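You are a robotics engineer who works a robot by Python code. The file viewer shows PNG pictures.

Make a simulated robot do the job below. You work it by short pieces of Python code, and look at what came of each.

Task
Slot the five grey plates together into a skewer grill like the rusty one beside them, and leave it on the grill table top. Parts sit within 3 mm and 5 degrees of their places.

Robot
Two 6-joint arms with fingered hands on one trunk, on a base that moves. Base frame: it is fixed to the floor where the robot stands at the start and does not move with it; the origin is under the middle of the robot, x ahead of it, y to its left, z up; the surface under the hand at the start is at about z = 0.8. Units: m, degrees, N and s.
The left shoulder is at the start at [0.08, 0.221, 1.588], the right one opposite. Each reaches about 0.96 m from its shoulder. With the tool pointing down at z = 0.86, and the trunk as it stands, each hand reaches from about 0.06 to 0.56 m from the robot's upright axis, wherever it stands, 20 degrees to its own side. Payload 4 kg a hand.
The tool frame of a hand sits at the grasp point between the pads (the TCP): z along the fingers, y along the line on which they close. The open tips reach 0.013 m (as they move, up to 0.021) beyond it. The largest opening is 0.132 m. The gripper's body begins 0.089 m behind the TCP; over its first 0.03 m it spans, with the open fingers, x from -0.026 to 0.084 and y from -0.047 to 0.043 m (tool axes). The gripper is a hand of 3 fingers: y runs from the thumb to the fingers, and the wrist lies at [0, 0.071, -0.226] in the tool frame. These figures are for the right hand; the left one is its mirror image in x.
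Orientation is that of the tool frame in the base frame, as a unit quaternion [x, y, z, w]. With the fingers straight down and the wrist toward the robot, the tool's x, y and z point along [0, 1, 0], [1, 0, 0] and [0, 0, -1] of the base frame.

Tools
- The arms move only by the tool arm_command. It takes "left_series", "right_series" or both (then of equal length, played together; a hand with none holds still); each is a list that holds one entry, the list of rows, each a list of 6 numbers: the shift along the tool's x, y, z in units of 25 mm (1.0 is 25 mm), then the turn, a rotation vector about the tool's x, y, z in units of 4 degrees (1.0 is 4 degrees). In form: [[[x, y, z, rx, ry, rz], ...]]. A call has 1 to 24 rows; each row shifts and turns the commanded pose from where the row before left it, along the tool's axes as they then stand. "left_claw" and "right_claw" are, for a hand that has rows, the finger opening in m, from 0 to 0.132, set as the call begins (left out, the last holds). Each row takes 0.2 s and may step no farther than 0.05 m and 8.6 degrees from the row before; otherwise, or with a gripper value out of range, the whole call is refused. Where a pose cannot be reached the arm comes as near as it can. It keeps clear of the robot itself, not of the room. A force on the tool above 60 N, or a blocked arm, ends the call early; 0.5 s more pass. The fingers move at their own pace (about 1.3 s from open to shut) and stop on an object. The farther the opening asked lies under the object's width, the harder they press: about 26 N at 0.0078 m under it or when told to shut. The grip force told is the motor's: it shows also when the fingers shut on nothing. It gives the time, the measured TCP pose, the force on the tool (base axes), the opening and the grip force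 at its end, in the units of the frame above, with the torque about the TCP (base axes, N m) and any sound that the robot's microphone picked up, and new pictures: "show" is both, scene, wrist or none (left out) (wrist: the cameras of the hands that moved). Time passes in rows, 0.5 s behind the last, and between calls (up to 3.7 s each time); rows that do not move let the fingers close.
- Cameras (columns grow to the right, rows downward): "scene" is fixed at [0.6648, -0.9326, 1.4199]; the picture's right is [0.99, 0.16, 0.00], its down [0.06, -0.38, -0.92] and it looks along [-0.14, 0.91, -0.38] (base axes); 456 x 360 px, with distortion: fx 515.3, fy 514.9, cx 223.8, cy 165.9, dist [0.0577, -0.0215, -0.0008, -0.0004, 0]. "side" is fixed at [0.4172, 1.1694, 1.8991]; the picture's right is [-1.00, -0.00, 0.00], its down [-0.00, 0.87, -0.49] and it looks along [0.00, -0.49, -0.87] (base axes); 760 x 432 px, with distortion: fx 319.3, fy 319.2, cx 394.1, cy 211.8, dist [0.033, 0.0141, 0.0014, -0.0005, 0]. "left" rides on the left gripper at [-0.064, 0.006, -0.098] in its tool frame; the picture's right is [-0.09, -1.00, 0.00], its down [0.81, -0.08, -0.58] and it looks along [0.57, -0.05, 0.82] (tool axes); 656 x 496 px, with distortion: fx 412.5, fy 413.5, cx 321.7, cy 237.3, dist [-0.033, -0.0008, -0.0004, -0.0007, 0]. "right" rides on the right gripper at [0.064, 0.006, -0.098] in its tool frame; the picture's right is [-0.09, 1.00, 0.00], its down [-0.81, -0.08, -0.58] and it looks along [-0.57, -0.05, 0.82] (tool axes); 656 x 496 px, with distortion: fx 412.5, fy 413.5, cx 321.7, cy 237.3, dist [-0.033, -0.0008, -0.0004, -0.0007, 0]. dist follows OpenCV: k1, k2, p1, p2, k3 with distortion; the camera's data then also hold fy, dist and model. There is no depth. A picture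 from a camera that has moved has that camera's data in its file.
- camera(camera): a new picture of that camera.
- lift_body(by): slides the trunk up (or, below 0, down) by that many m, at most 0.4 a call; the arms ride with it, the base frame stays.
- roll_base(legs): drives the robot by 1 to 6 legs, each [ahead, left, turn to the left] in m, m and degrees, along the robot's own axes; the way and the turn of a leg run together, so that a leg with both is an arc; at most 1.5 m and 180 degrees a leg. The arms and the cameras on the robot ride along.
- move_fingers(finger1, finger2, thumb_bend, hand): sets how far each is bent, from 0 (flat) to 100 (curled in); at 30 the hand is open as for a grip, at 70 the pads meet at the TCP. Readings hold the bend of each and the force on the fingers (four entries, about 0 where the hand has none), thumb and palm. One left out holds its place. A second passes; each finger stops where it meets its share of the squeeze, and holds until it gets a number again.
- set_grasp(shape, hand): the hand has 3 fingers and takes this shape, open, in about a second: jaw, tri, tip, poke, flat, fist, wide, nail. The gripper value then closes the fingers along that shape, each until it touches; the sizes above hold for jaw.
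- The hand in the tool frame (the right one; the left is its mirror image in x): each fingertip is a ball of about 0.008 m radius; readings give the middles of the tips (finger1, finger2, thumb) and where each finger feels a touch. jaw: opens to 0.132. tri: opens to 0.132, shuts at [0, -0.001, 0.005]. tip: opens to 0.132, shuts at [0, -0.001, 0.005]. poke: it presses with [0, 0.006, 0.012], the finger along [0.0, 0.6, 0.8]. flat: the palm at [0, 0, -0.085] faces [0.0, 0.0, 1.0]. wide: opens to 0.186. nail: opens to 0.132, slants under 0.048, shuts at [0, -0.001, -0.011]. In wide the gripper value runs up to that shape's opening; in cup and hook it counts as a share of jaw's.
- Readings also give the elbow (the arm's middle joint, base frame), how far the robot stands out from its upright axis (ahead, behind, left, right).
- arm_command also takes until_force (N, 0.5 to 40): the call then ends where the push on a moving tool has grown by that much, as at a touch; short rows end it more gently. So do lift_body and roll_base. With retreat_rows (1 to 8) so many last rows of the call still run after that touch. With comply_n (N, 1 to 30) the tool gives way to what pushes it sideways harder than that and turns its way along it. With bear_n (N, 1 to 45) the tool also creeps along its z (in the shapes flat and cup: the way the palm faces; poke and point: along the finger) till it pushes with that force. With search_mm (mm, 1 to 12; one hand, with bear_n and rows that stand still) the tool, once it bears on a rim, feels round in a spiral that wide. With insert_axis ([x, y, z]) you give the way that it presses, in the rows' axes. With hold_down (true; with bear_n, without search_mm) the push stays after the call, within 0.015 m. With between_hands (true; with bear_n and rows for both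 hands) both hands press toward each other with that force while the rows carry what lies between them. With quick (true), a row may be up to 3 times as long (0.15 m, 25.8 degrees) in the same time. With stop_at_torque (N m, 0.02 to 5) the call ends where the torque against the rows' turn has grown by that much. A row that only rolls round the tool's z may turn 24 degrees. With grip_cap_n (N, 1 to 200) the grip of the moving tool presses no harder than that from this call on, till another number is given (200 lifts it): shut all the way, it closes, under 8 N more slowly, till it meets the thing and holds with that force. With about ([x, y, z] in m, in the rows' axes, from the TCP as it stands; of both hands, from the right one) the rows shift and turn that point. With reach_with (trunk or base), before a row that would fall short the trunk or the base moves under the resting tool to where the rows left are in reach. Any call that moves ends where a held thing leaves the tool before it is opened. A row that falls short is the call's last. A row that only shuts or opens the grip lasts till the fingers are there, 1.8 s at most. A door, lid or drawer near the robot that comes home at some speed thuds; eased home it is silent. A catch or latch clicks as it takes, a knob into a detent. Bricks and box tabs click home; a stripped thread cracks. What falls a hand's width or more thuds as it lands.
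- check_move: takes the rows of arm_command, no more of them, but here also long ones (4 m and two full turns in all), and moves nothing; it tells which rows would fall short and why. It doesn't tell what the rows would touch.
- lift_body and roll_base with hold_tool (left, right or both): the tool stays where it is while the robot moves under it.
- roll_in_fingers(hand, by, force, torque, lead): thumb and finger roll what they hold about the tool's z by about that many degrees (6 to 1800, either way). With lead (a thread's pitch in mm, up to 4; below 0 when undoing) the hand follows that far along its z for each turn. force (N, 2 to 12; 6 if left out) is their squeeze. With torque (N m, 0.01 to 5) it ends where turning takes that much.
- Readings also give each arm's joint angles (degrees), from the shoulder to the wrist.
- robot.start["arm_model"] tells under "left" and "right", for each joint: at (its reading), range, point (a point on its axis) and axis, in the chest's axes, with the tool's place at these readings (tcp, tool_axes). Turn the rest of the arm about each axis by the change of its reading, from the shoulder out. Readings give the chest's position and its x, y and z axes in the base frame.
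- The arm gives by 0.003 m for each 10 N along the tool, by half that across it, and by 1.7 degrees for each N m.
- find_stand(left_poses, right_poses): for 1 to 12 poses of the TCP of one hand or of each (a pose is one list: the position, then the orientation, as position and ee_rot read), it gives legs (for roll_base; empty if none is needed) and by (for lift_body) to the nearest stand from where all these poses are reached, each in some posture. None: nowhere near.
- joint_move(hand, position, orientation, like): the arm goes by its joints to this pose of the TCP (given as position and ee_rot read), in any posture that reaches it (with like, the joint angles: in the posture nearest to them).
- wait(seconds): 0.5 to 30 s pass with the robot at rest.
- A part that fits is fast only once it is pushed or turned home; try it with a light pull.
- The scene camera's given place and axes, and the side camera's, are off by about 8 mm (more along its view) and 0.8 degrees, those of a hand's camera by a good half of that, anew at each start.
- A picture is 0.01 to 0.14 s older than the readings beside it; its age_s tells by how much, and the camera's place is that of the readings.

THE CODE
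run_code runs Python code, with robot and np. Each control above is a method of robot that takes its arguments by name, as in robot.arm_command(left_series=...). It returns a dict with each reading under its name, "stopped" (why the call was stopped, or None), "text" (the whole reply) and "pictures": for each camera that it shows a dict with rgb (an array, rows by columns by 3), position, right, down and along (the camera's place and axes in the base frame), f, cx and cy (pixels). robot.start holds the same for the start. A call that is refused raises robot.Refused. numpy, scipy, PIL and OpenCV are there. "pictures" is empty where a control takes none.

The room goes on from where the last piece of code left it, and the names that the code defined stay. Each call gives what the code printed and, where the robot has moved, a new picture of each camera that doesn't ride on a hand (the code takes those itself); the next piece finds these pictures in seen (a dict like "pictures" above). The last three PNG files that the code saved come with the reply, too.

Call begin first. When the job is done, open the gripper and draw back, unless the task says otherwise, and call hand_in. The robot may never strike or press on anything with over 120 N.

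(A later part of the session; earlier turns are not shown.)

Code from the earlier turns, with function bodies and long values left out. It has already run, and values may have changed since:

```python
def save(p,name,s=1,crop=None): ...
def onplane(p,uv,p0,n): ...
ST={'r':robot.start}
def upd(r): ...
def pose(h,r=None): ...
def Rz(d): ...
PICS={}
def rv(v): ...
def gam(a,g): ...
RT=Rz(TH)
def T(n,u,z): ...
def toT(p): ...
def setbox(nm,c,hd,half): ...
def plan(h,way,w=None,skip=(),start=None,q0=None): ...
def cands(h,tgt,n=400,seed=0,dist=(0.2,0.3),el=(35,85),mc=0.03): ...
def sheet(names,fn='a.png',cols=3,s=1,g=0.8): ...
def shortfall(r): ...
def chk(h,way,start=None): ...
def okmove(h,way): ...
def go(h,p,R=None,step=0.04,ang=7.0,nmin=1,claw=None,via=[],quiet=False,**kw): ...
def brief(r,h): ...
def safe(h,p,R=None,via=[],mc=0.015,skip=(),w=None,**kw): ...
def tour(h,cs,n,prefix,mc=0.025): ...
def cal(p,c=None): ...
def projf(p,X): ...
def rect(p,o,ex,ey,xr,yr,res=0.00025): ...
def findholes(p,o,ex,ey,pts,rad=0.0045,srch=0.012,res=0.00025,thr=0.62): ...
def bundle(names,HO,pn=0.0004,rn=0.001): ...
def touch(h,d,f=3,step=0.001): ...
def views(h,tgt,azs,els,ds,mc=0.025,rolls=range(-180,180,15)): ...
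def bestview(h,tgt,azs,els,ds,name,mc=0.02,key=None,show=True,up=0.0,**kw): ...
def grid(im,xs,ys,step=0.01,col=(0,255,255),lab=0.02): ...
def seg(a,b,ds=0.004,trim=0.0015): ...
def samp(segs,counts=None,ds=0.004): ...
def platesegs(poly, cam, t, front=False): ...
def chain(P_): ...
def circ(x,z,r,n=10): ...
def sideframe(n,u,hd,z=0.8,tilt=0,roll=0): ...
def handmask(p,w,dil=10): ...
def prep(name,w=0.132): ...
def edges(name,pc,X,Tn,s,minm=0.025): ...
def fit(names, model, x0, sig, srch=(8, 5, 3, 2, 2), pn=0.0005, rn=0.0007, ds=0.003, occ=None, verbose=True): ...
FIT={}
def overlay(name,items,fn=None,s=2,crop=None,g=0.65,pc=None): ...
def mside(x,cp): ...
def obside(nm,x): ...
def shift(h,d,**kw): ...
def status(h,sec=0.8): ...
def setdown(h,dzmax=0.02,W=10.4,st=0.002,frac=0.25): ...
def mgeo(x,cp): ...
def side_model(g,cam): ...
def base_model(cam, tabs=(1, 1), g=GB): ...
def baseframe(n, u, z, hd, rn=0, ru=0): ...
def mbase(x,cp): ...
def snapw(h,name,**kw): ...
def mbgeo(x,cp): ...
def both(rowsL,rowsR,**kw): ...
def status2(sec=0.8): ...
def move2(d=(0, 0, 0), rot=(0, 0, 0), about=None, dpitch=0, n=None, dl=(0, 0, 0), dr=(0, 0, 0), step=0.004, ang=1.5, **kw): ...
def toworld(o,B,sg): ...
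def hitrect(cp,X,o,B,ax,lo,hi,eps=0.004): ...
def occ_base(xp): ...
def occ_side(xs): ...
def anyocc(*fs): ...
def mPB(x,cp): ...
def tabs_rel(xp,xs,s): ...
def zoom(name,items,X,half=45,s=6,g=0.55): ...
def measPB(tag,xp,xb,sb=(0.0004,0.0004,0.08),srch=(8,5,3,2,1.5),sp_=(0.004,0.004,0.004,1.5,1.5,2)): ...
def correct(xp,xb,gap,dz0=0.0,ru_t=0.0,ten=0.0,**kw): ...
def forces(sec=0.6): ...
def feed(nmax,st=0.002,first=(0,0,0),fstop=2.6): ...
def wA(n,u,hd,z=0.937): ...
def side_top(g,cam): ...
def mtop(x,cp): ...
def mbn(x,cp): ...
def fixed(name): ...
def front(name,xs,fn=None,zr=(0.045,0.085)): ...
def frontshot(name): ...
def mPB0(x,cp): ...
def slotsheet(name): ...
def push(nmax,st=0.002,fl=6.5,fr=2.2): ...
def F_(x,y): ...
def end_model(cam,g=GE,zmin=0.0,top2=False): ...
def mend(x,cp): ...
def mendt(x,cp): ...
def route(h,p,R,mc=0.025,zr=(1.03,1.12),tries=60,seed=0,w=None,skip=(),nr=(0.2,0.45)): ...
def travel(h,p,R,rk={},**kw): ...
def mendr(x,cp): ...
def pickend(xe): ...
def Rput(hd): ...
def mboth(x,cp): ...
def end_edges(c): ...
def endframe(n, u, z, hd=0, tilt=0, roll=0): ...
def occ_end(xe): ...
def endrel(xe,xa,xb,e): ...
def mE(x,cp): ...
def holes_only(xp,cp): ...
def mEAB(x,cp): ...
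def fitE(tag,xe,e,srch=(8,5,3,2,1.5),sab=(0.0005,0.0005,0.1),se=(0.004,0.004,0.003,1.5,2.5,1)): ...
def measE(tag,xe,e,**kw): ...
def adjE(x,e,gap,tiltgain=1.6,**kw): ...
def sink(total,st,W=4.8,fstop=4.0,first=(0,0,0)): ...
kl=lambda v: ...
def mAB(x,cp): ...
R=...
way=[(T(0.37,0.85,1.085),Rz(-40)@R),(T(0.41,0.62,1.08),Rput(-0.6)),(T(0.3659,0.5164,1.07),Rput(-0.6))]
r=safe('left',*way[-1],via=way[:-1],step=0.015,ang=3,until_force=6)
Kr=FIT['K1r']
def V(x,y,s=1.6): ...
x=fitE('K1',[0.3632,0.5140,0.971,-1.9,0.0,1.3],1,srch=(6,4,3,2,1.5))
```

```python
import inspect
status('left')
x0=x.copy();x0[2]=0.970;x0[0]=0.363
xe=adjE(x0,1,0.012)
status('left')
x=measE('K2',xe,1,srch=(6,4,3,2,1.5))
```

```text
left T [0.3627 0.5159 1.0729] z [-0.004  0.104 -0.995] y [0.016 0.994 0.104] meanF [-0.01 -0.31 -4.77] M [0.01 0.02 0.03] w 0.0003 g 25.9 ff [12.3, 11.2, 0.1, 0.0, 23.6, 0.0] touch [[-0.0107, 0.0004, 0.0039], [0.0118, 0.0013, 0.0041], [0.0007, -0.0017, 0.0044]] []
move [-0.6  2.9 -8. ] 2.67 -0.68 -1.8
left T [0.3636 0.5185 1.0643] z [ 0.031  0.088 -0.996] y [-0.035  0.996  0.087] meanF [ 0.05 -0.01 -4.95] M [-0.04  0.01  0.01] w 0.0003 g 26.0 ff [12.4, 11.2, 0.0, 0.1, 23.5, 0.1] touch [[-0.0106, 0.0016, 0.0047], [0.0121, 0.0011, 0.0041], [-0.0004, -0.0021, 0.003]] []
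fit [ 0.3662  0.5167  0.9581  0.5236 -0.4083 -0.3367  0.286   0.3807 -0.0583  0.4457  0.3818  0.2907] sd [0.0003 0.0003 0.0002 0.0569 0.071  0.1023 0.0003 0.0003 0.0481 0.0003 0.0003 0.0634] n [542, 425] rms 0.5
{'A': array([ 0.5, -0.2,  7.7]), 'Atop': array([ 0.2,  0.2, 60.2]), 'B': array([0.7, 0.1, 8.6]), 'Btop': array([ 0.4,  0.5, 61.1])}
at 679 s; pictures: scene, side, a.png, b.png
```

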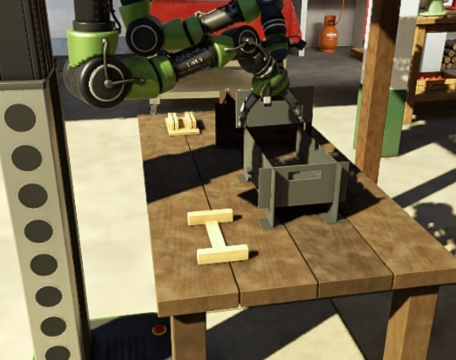

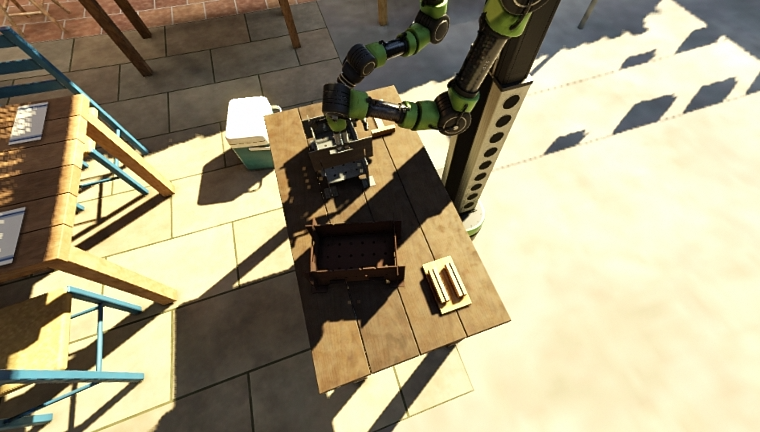

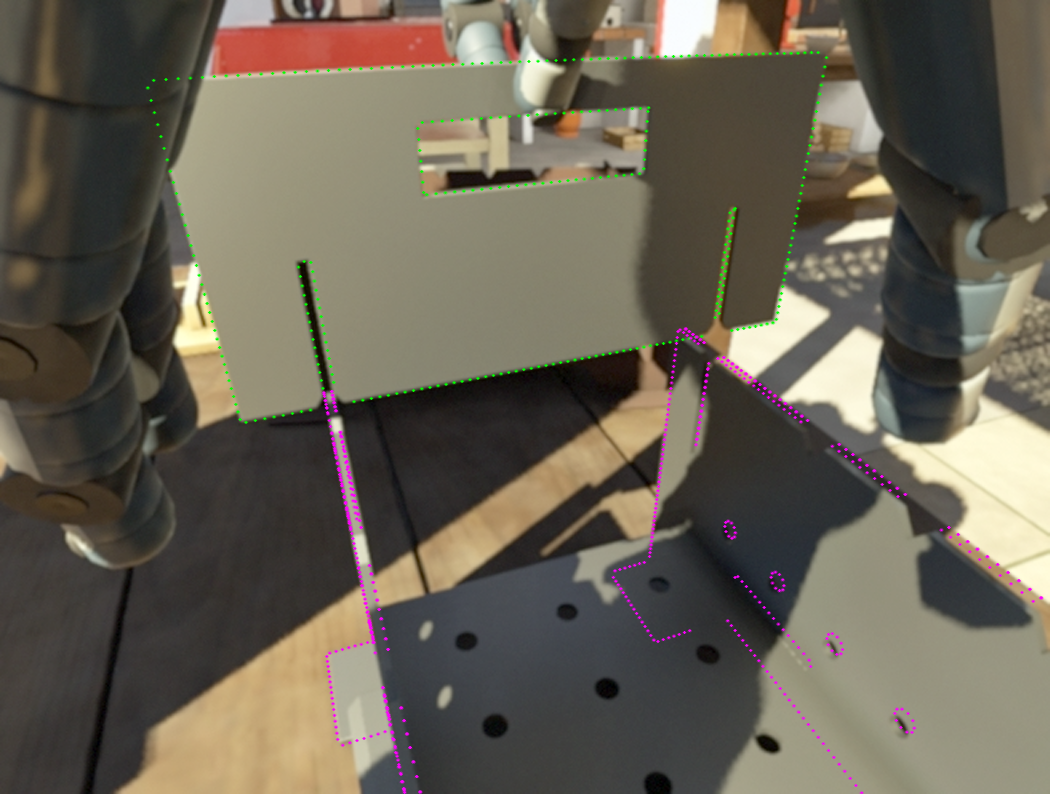

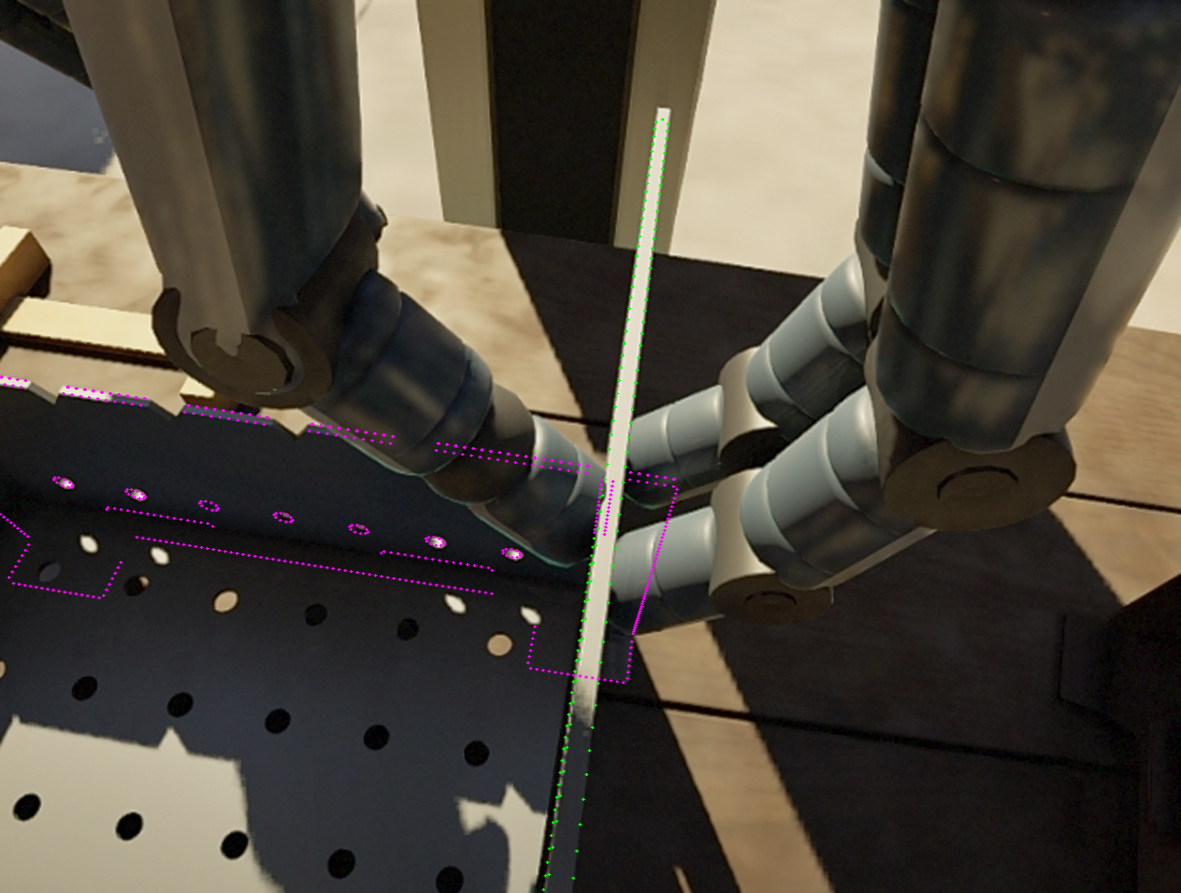

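```python
d=sink(0.018,0.002,W=4.85,first=(-0.0003,0,0))
xe=x[:6]+np.r_[d,0,0,0]
x=measE('K3',xe,1,srch=(4,3,2,1.5))
```

```text
2 [0.362  0.5175 1.061 ] [ 0.2 -0.   0.2] [-0.03  0.02 -0.01]
4 [0.3627 0.519  1.0586] [-0.2 -0.2 -0.1] [0.   0.   0.05]
6 [0.3645 0.518  1.0593] [ 0.3  0.1 -0.2] [-0.   -0.01  0.03]
8 [0.3626 0.5179 1.0563] [-0.4 -0.1 -0. ] [ 0.03  0.01 -0.02]
10 [0.3624 0.5192 1.0536] [0.7 0.3 0.4] [-0.03  0.02  0.01]
12 [0.3629 0.5182 1.0495] [-0.1 -0.1  0. ] [-0.01 -0.02 -0.03]
14 [0.3626 0.518  1.0487] [-0.  -0.1 -0.3] [-0.02  0.02 -0.01]
16 [0.3625 0.5187 1.0463] [-0.1 -0.3  0. ] [0.   0.03 0.  ]
18 [0.3612 0.5193 1.0446] [-0.  -0.5  0. ] [ 0.03 -0.01 -0.05]
fit [ 0.3648  0.5171  0.9406  0.4562 -0.0828 -0.2607  0.2857  0.3812 -0.0277  0.4459  0.3815  0.2705] sd [0.0003 0.0003 0.0002 0.0561 0.0701 0.0655 0.0003 0.0003 0.0495 0.0003 0.0003 0.071 ] n [495, 389] rms 0.49
{'A': array([-0.4, -0.2, -9.7]), 'Atop': array([-0.7, -0.1, 42.8]), 'B': array([-1. ,  0.8, -9. ]), 'Btop': array([-1.3,  0.9, 43.5])}
at 691 s; pictures: scene, side, a.png, b.png
```

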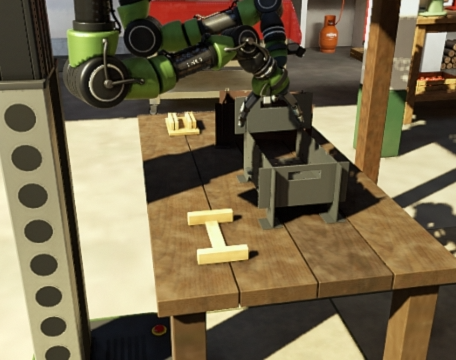

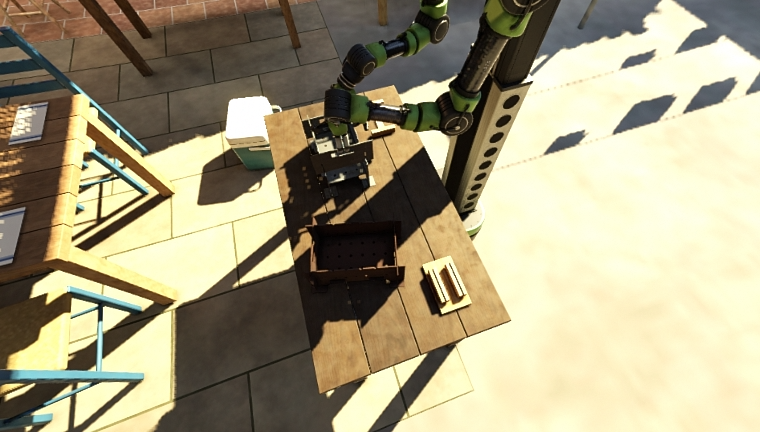

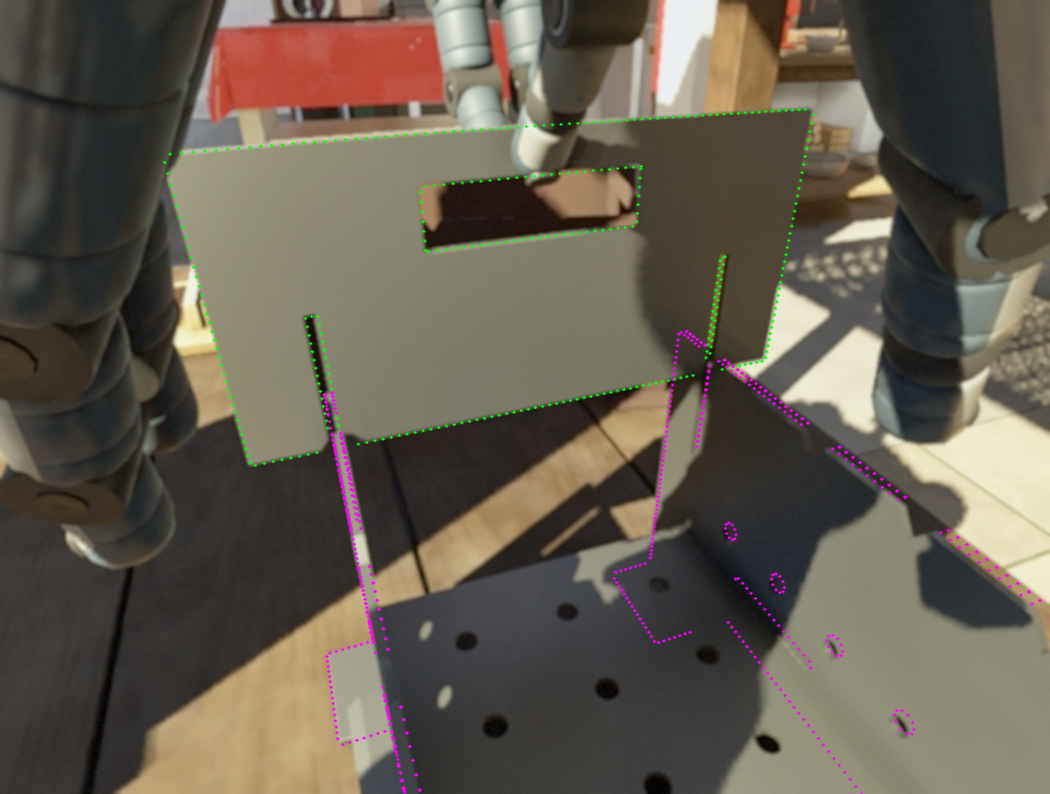

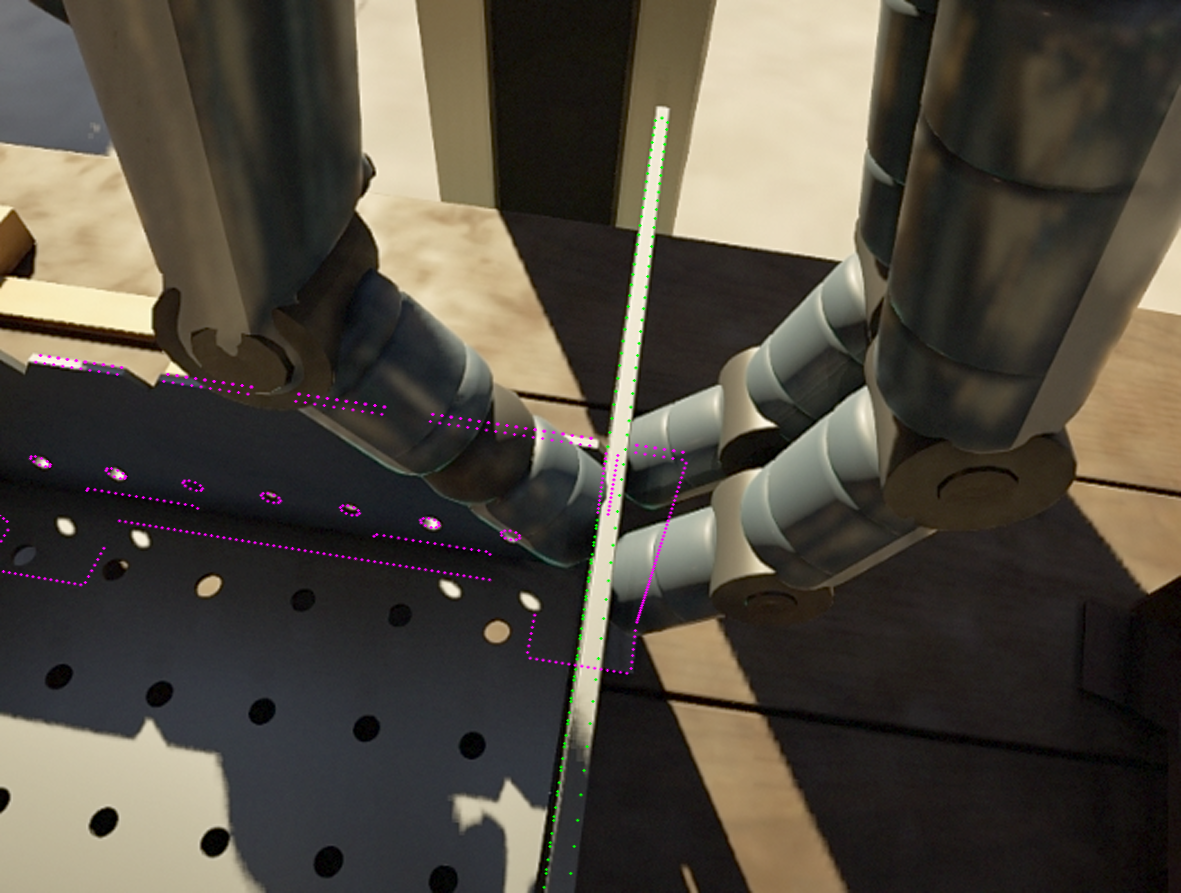

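```python
d=sink(0.036,0.004,W=4.85,first=(0.0008,-0.0003,0))
xe=x[:6]+np.r_[d,0,0,0]
x=measE('K4',xe,1,srch=(4,3,2,1.5))
```

```text
4 [0.3636 0.517  1.0421] [-0.5  0.1  0.2] [-0.01  0.04  0.03]
8 [0.3639 0.5175 1.0376] [-0.3  0.3  0.2] [0.03 0.01 0.  ]
12 [0.3623 0.5174 1.0324] [-0.2 -0.   0.1] [ 0.06 -0.01 -0.02]
16 [0.3636 0.518  1.0301] [ 0.   0.1 -0.2] [ 0.    0.03 -0.01]
20 [0.3618 0.5198 1.0246] [ 0.3  0.  -0.1] [0.01 0.01 0.01]
24 [0.3616 0.5168 1.0212] [-0.  -0.1  0.3] [ 0.02  0.02 -0.02]
28 [0.363  0.5169 1.0167] [ 0.2  0.1 -0.2] [-0.    0.02 -0.02]
32 [0.3638 0.5172 1.0123] [-0.4  0.3  0. ] [0.06 0.03 0.02]
36 [0.3625 0.5162 1.0091] [ 0.  -0.1  0.1] [-0.01  0.   -0.02]
fit [ 0.3648  0.5161  0.9064  0.6656 -0.0382 -0.2645  0.286   0.3813 -0.1159  0.4452  0.3809  0.2371] sd [0.0003 0.0003 0.0002 0.0556 0.0652 0.0741 0.0003 0.0003 0.0485 0.0003 0.0003 0.0699] n [553, 350] rms 0.5
{'A': array([ -1. ,  -1.6, -43.9]), 'Atop': array([-1.2, -1.6,  8.6]), 'B': array([ -0.3,   0.5, -43.2]), 'Btop': array([-0.6,  0.6,  9.3])}
at 704 s; pictures: scene, side, a.png, b.png
```

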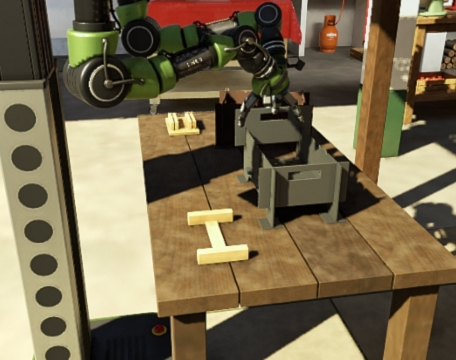

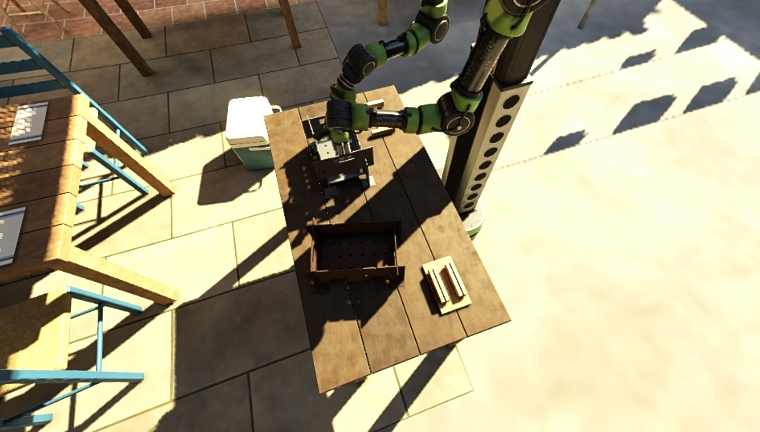

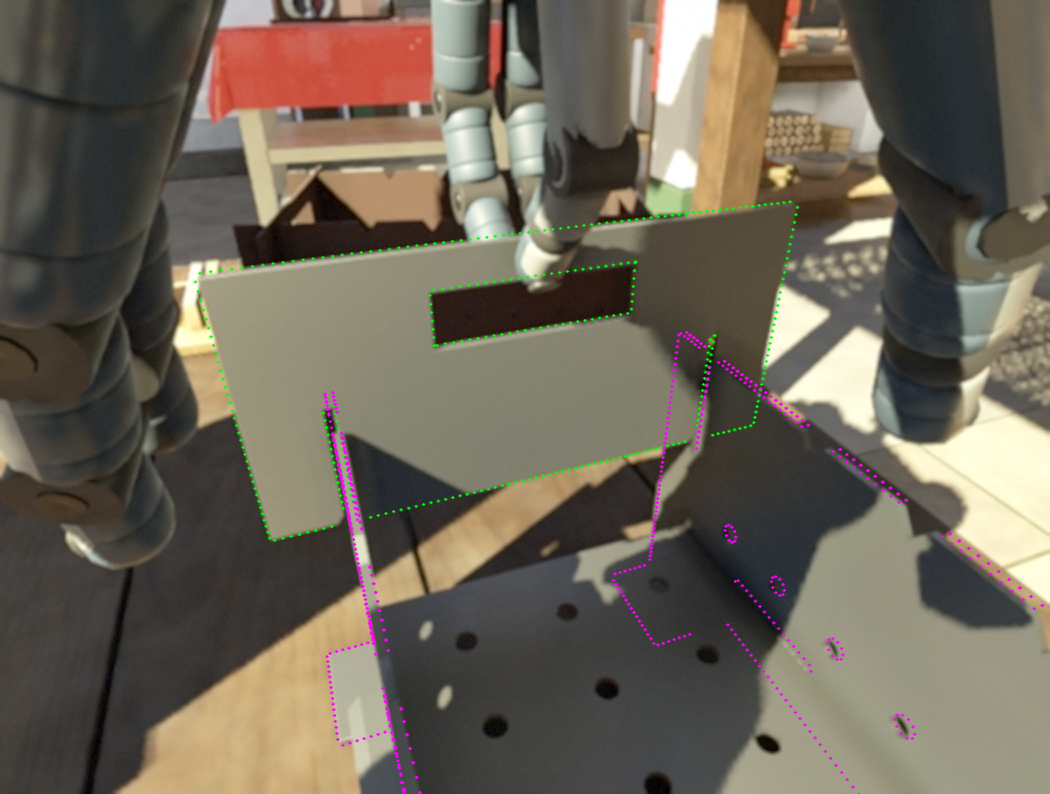

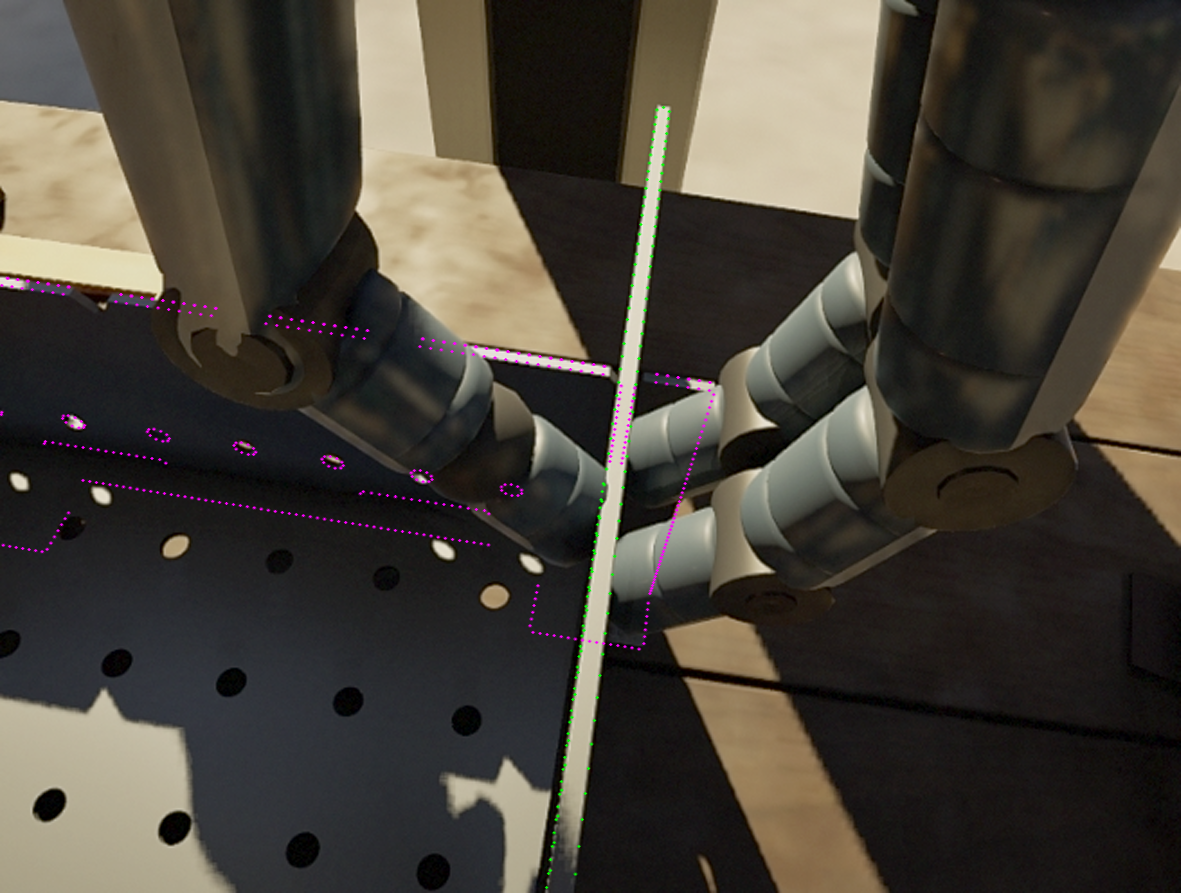

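```python
p,R=pose('left')
go('left',p+RT@np.array([0.0005,0.0005,0]),rv(RT@np.radians([0,0,-0.55]))@R,step=0.003,ang=0.5,quiet=True,until_force=8)
d=sink(0.022,0.002,W=4.85,fstop=4.5)
xe=x[:6]+np.r_[d,-0.5,0,0]
x=measE('K5',xe,1,srch=(4,3,2,1.5))
```

```text
2 [0.363  0.5176 1.008 ] [-1.  -0.   0.3] [-0.01  0.03 -0.04]
4 [0.3639 0.5178 1.0035] [-0.9 -0.1  0.3] [0.03 0.01 0.  ]
6 [0.3632 0.5176 1.0025] [-0.3 -0.1 -0.1] [-0.02  0.06  0.01]
8 [0.3628 0.5186 1.0003] [ 0.  -0.1  0. ] [ 0.03 -0.02  0.01]
10 [0.3614 0.5177 0.9987] [ 0.6 -0.   0.2] [-0.02 -0.02  0.  ]
12 [0.3624 0.5178 0.9981] [2.2 0.3 2.8] [-0.01  0.   -0.01]
14 [0.3631 0.5161 0.9962] [ 1.8 -0.2  7.3] [ 0.03  0.01 -0.04]
fit [ 0.3659  0.5159  0.8933  0.3527 -0.2375  0.179   0.286   0.3809 -0.0757  0.4454  0.3812  0.3073] sd [0.0003 0.0003 0.0002 0.0569 0.0658 0.0918 0.0003 0.0004 0.0485 0.0003 0.0003 0.0698] n [463, 353] rms 0.51
{'A': array([  0.2,  -1.1, -56.5]), 'Atop': array([ 0.4, -0.8, -4. ]), 'B': array([  0.7,  -0.4, -57. ]), 'Btop': array([ 0.9, -0.1, -4.5])}
at 714 s; pictures: scene, side, a.png, b.png
```

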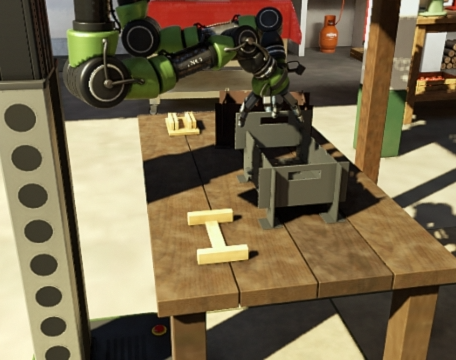

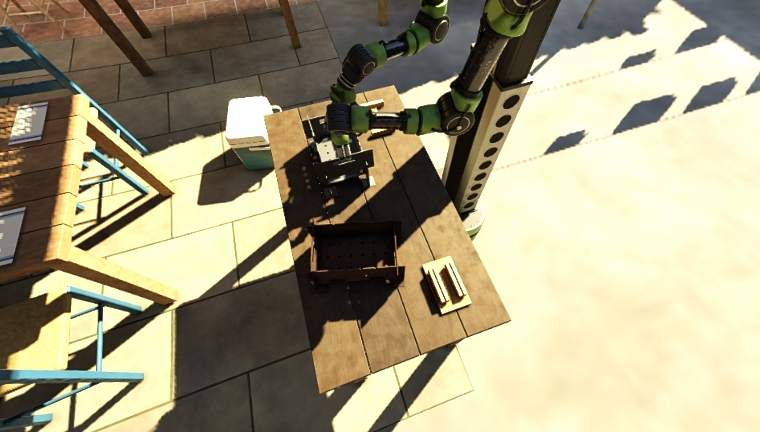

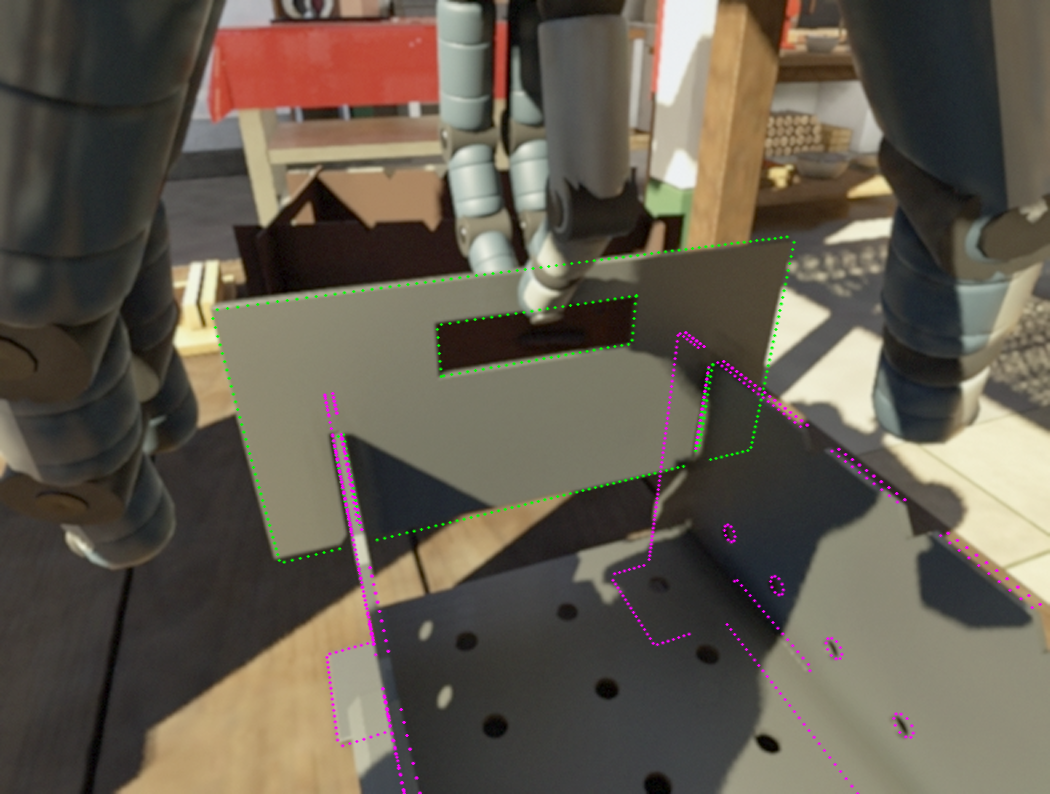

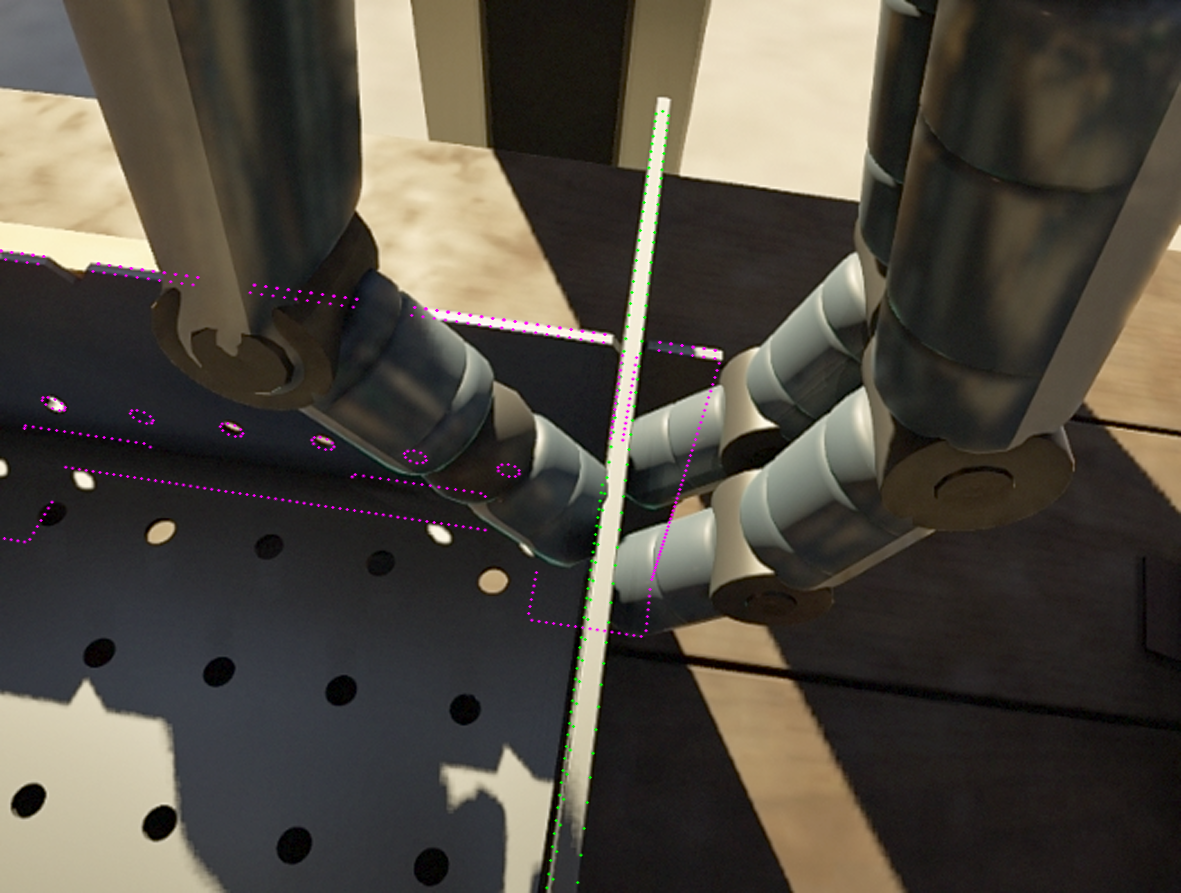

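```python
d=sink(0.010,0.001,W=4.85,fstop=15,first=(0.0004,0,0))
xe=x[:6]+np.r_[d,0,0,0]
x=measE('K6',xe,1,srch=(6,4,3,2,1.5))
```

```text
1 [0.3642 0.5171 0.995 ] [1.7 0.1 7.8] [0.03 0.01 0.01]
2 [0.3655 0.5169 0.9945] [ 3.9 -0.   6.4] [0.02 0.03 0.03]
3 [0.3654 0.5169 0.9935] [4.6 0.3 7.5] [ 0.03  0.04 -0.02]
4 [0.3678 0.5177 0.9931] [4.8 0.1 7.4] [0.04 0.04 0.  ]
5 [0.3676 0.5176 0.9933] [ 4.3 -0.5  7.3] [0.   0.1  0.02]
6 [0.3673 0.5182 0.9921] [ 4.4 -0.1  8. ] [-0.04  0.07 -0.01]
7 [0.3688 0.517  0.9914] [ 4.2 -0.1  7.9] [-0.01  0.11 -0.02]
8 [0.3692 0.5176 0.9901] [ 2.7 -0.2  8.4] [-0.02  0.11 -0.04]
9 [0.3694 0.5175 0.9898] [ 0.4 -0.  11. ] [ 0.01  0.09 -0.05]
10 [0.3691 0.5173 0.9889] [-0.7 -0.  13. ] [0.02 0.05 0.01]
fit [ 0.3684  0.5155  0.886   0.1438 -0.4491  1.9919  0.2859  0.3812 -0.0782  0.4458  0.3812  0.3062] sd [0.0004 0.0003 0.0002 0.0579 0.0643 0.1465 0.0003 0.0003 0.0502 0.0003 0.0003 0.0761] n [459, 335] rms 0.52
{'A': array([  2.8,  -1.3, -61.2]), 'Atop': array([ 4.6, -0.9, -8.8]), 'B': array([  2.7,  -1. , -66.8]), 'Btop': array([  4.6,  -0.6, -14.3])}
at 725 s; pictures: scene, side, a.png, b.png
```

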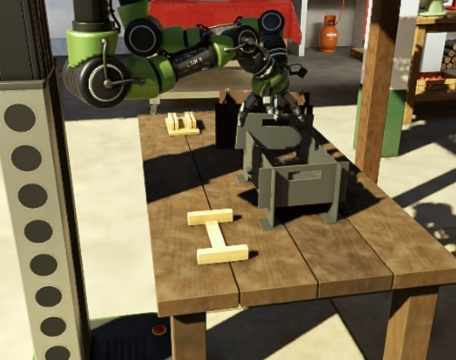

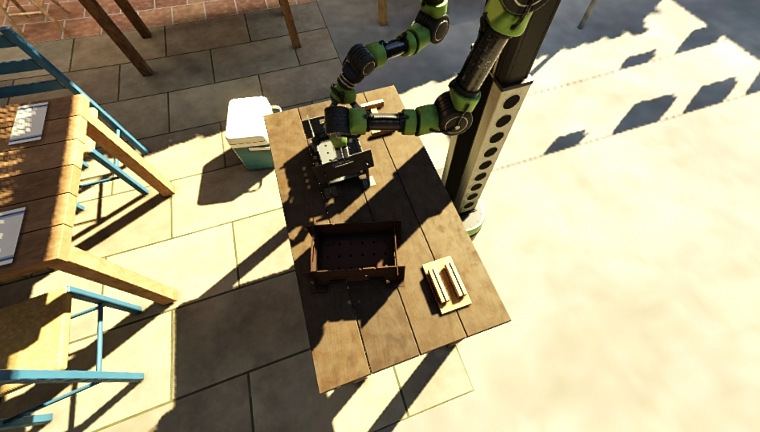

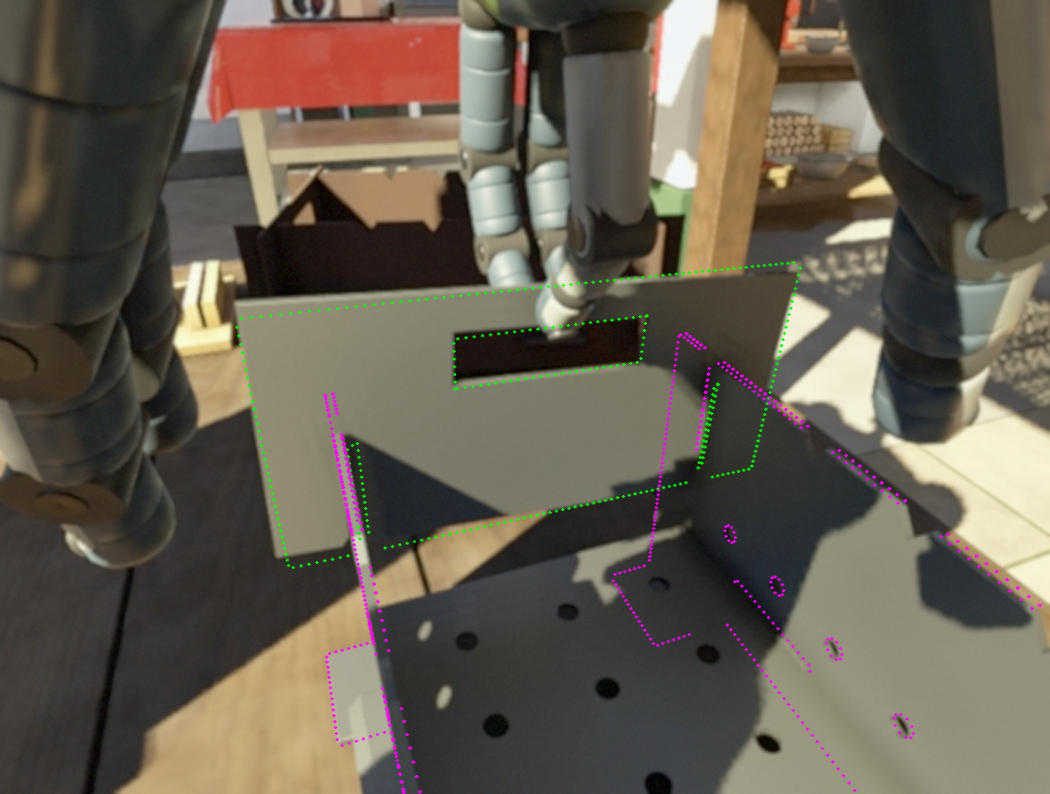

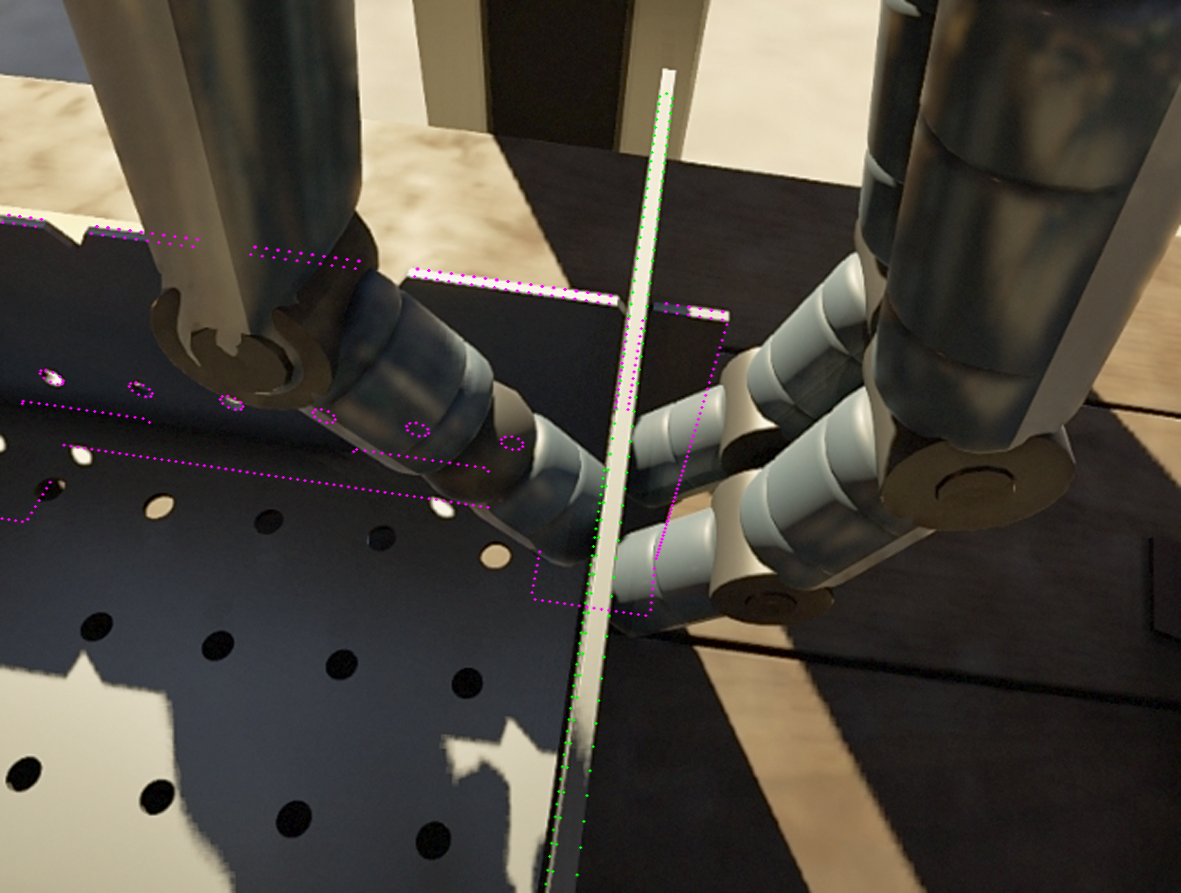

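```python
x=fitE('K6',np.array([0.3655,0.5155,0.8875,0.14,-0.4,3.8]),1,srch=(4,3,2,1.5))
im=gam(PICS['K6r']['rgb'],0.6)[170:380,130:520];save(im,'c.png',3.2)
status('left')
```

```text
fit [ 0.3642  0.5155  0.8879 -0.0046 -0.1656  4.5337  0.2859  0.3812 -0.0843  0.4458  0.3811  0.311 ] sd [0.0003 0.0003 0.0002 0.0584 0.0659 0.0795 0.0003 0.0003 0.0496 0.0003 0.0003 0.0731] n [548, 347] rms 0.52
{'A': array([ -1.1,  -1.1, -55.8]), 'Atop': array([ 3.1, -1. , -3.5]), 'B': array([ -1.6,  -1.1, -68.4]), 'Btop': array([  2.6,  -0.9, -16.1])}
left T [0.3691 0.5173 0.9888] z [ 0.027  0.087 -0.996] y [-0.025  0.996  0.086] meanF [-0.65  0.11  7.91] M [0.02 0.07 0.03] w 0.0001 g 26.1 ff [13.7, 13.4, 0.0, 0.0, 26.8, 0.0] touch [[-0.0115, 0.001, 0.0048], [0.0121, 0.0012, 0.0036], [0.0007, -0.0017, 0.0042]] []
at 726 s; pictures: scene, side, a.png, b.png, c.png
```

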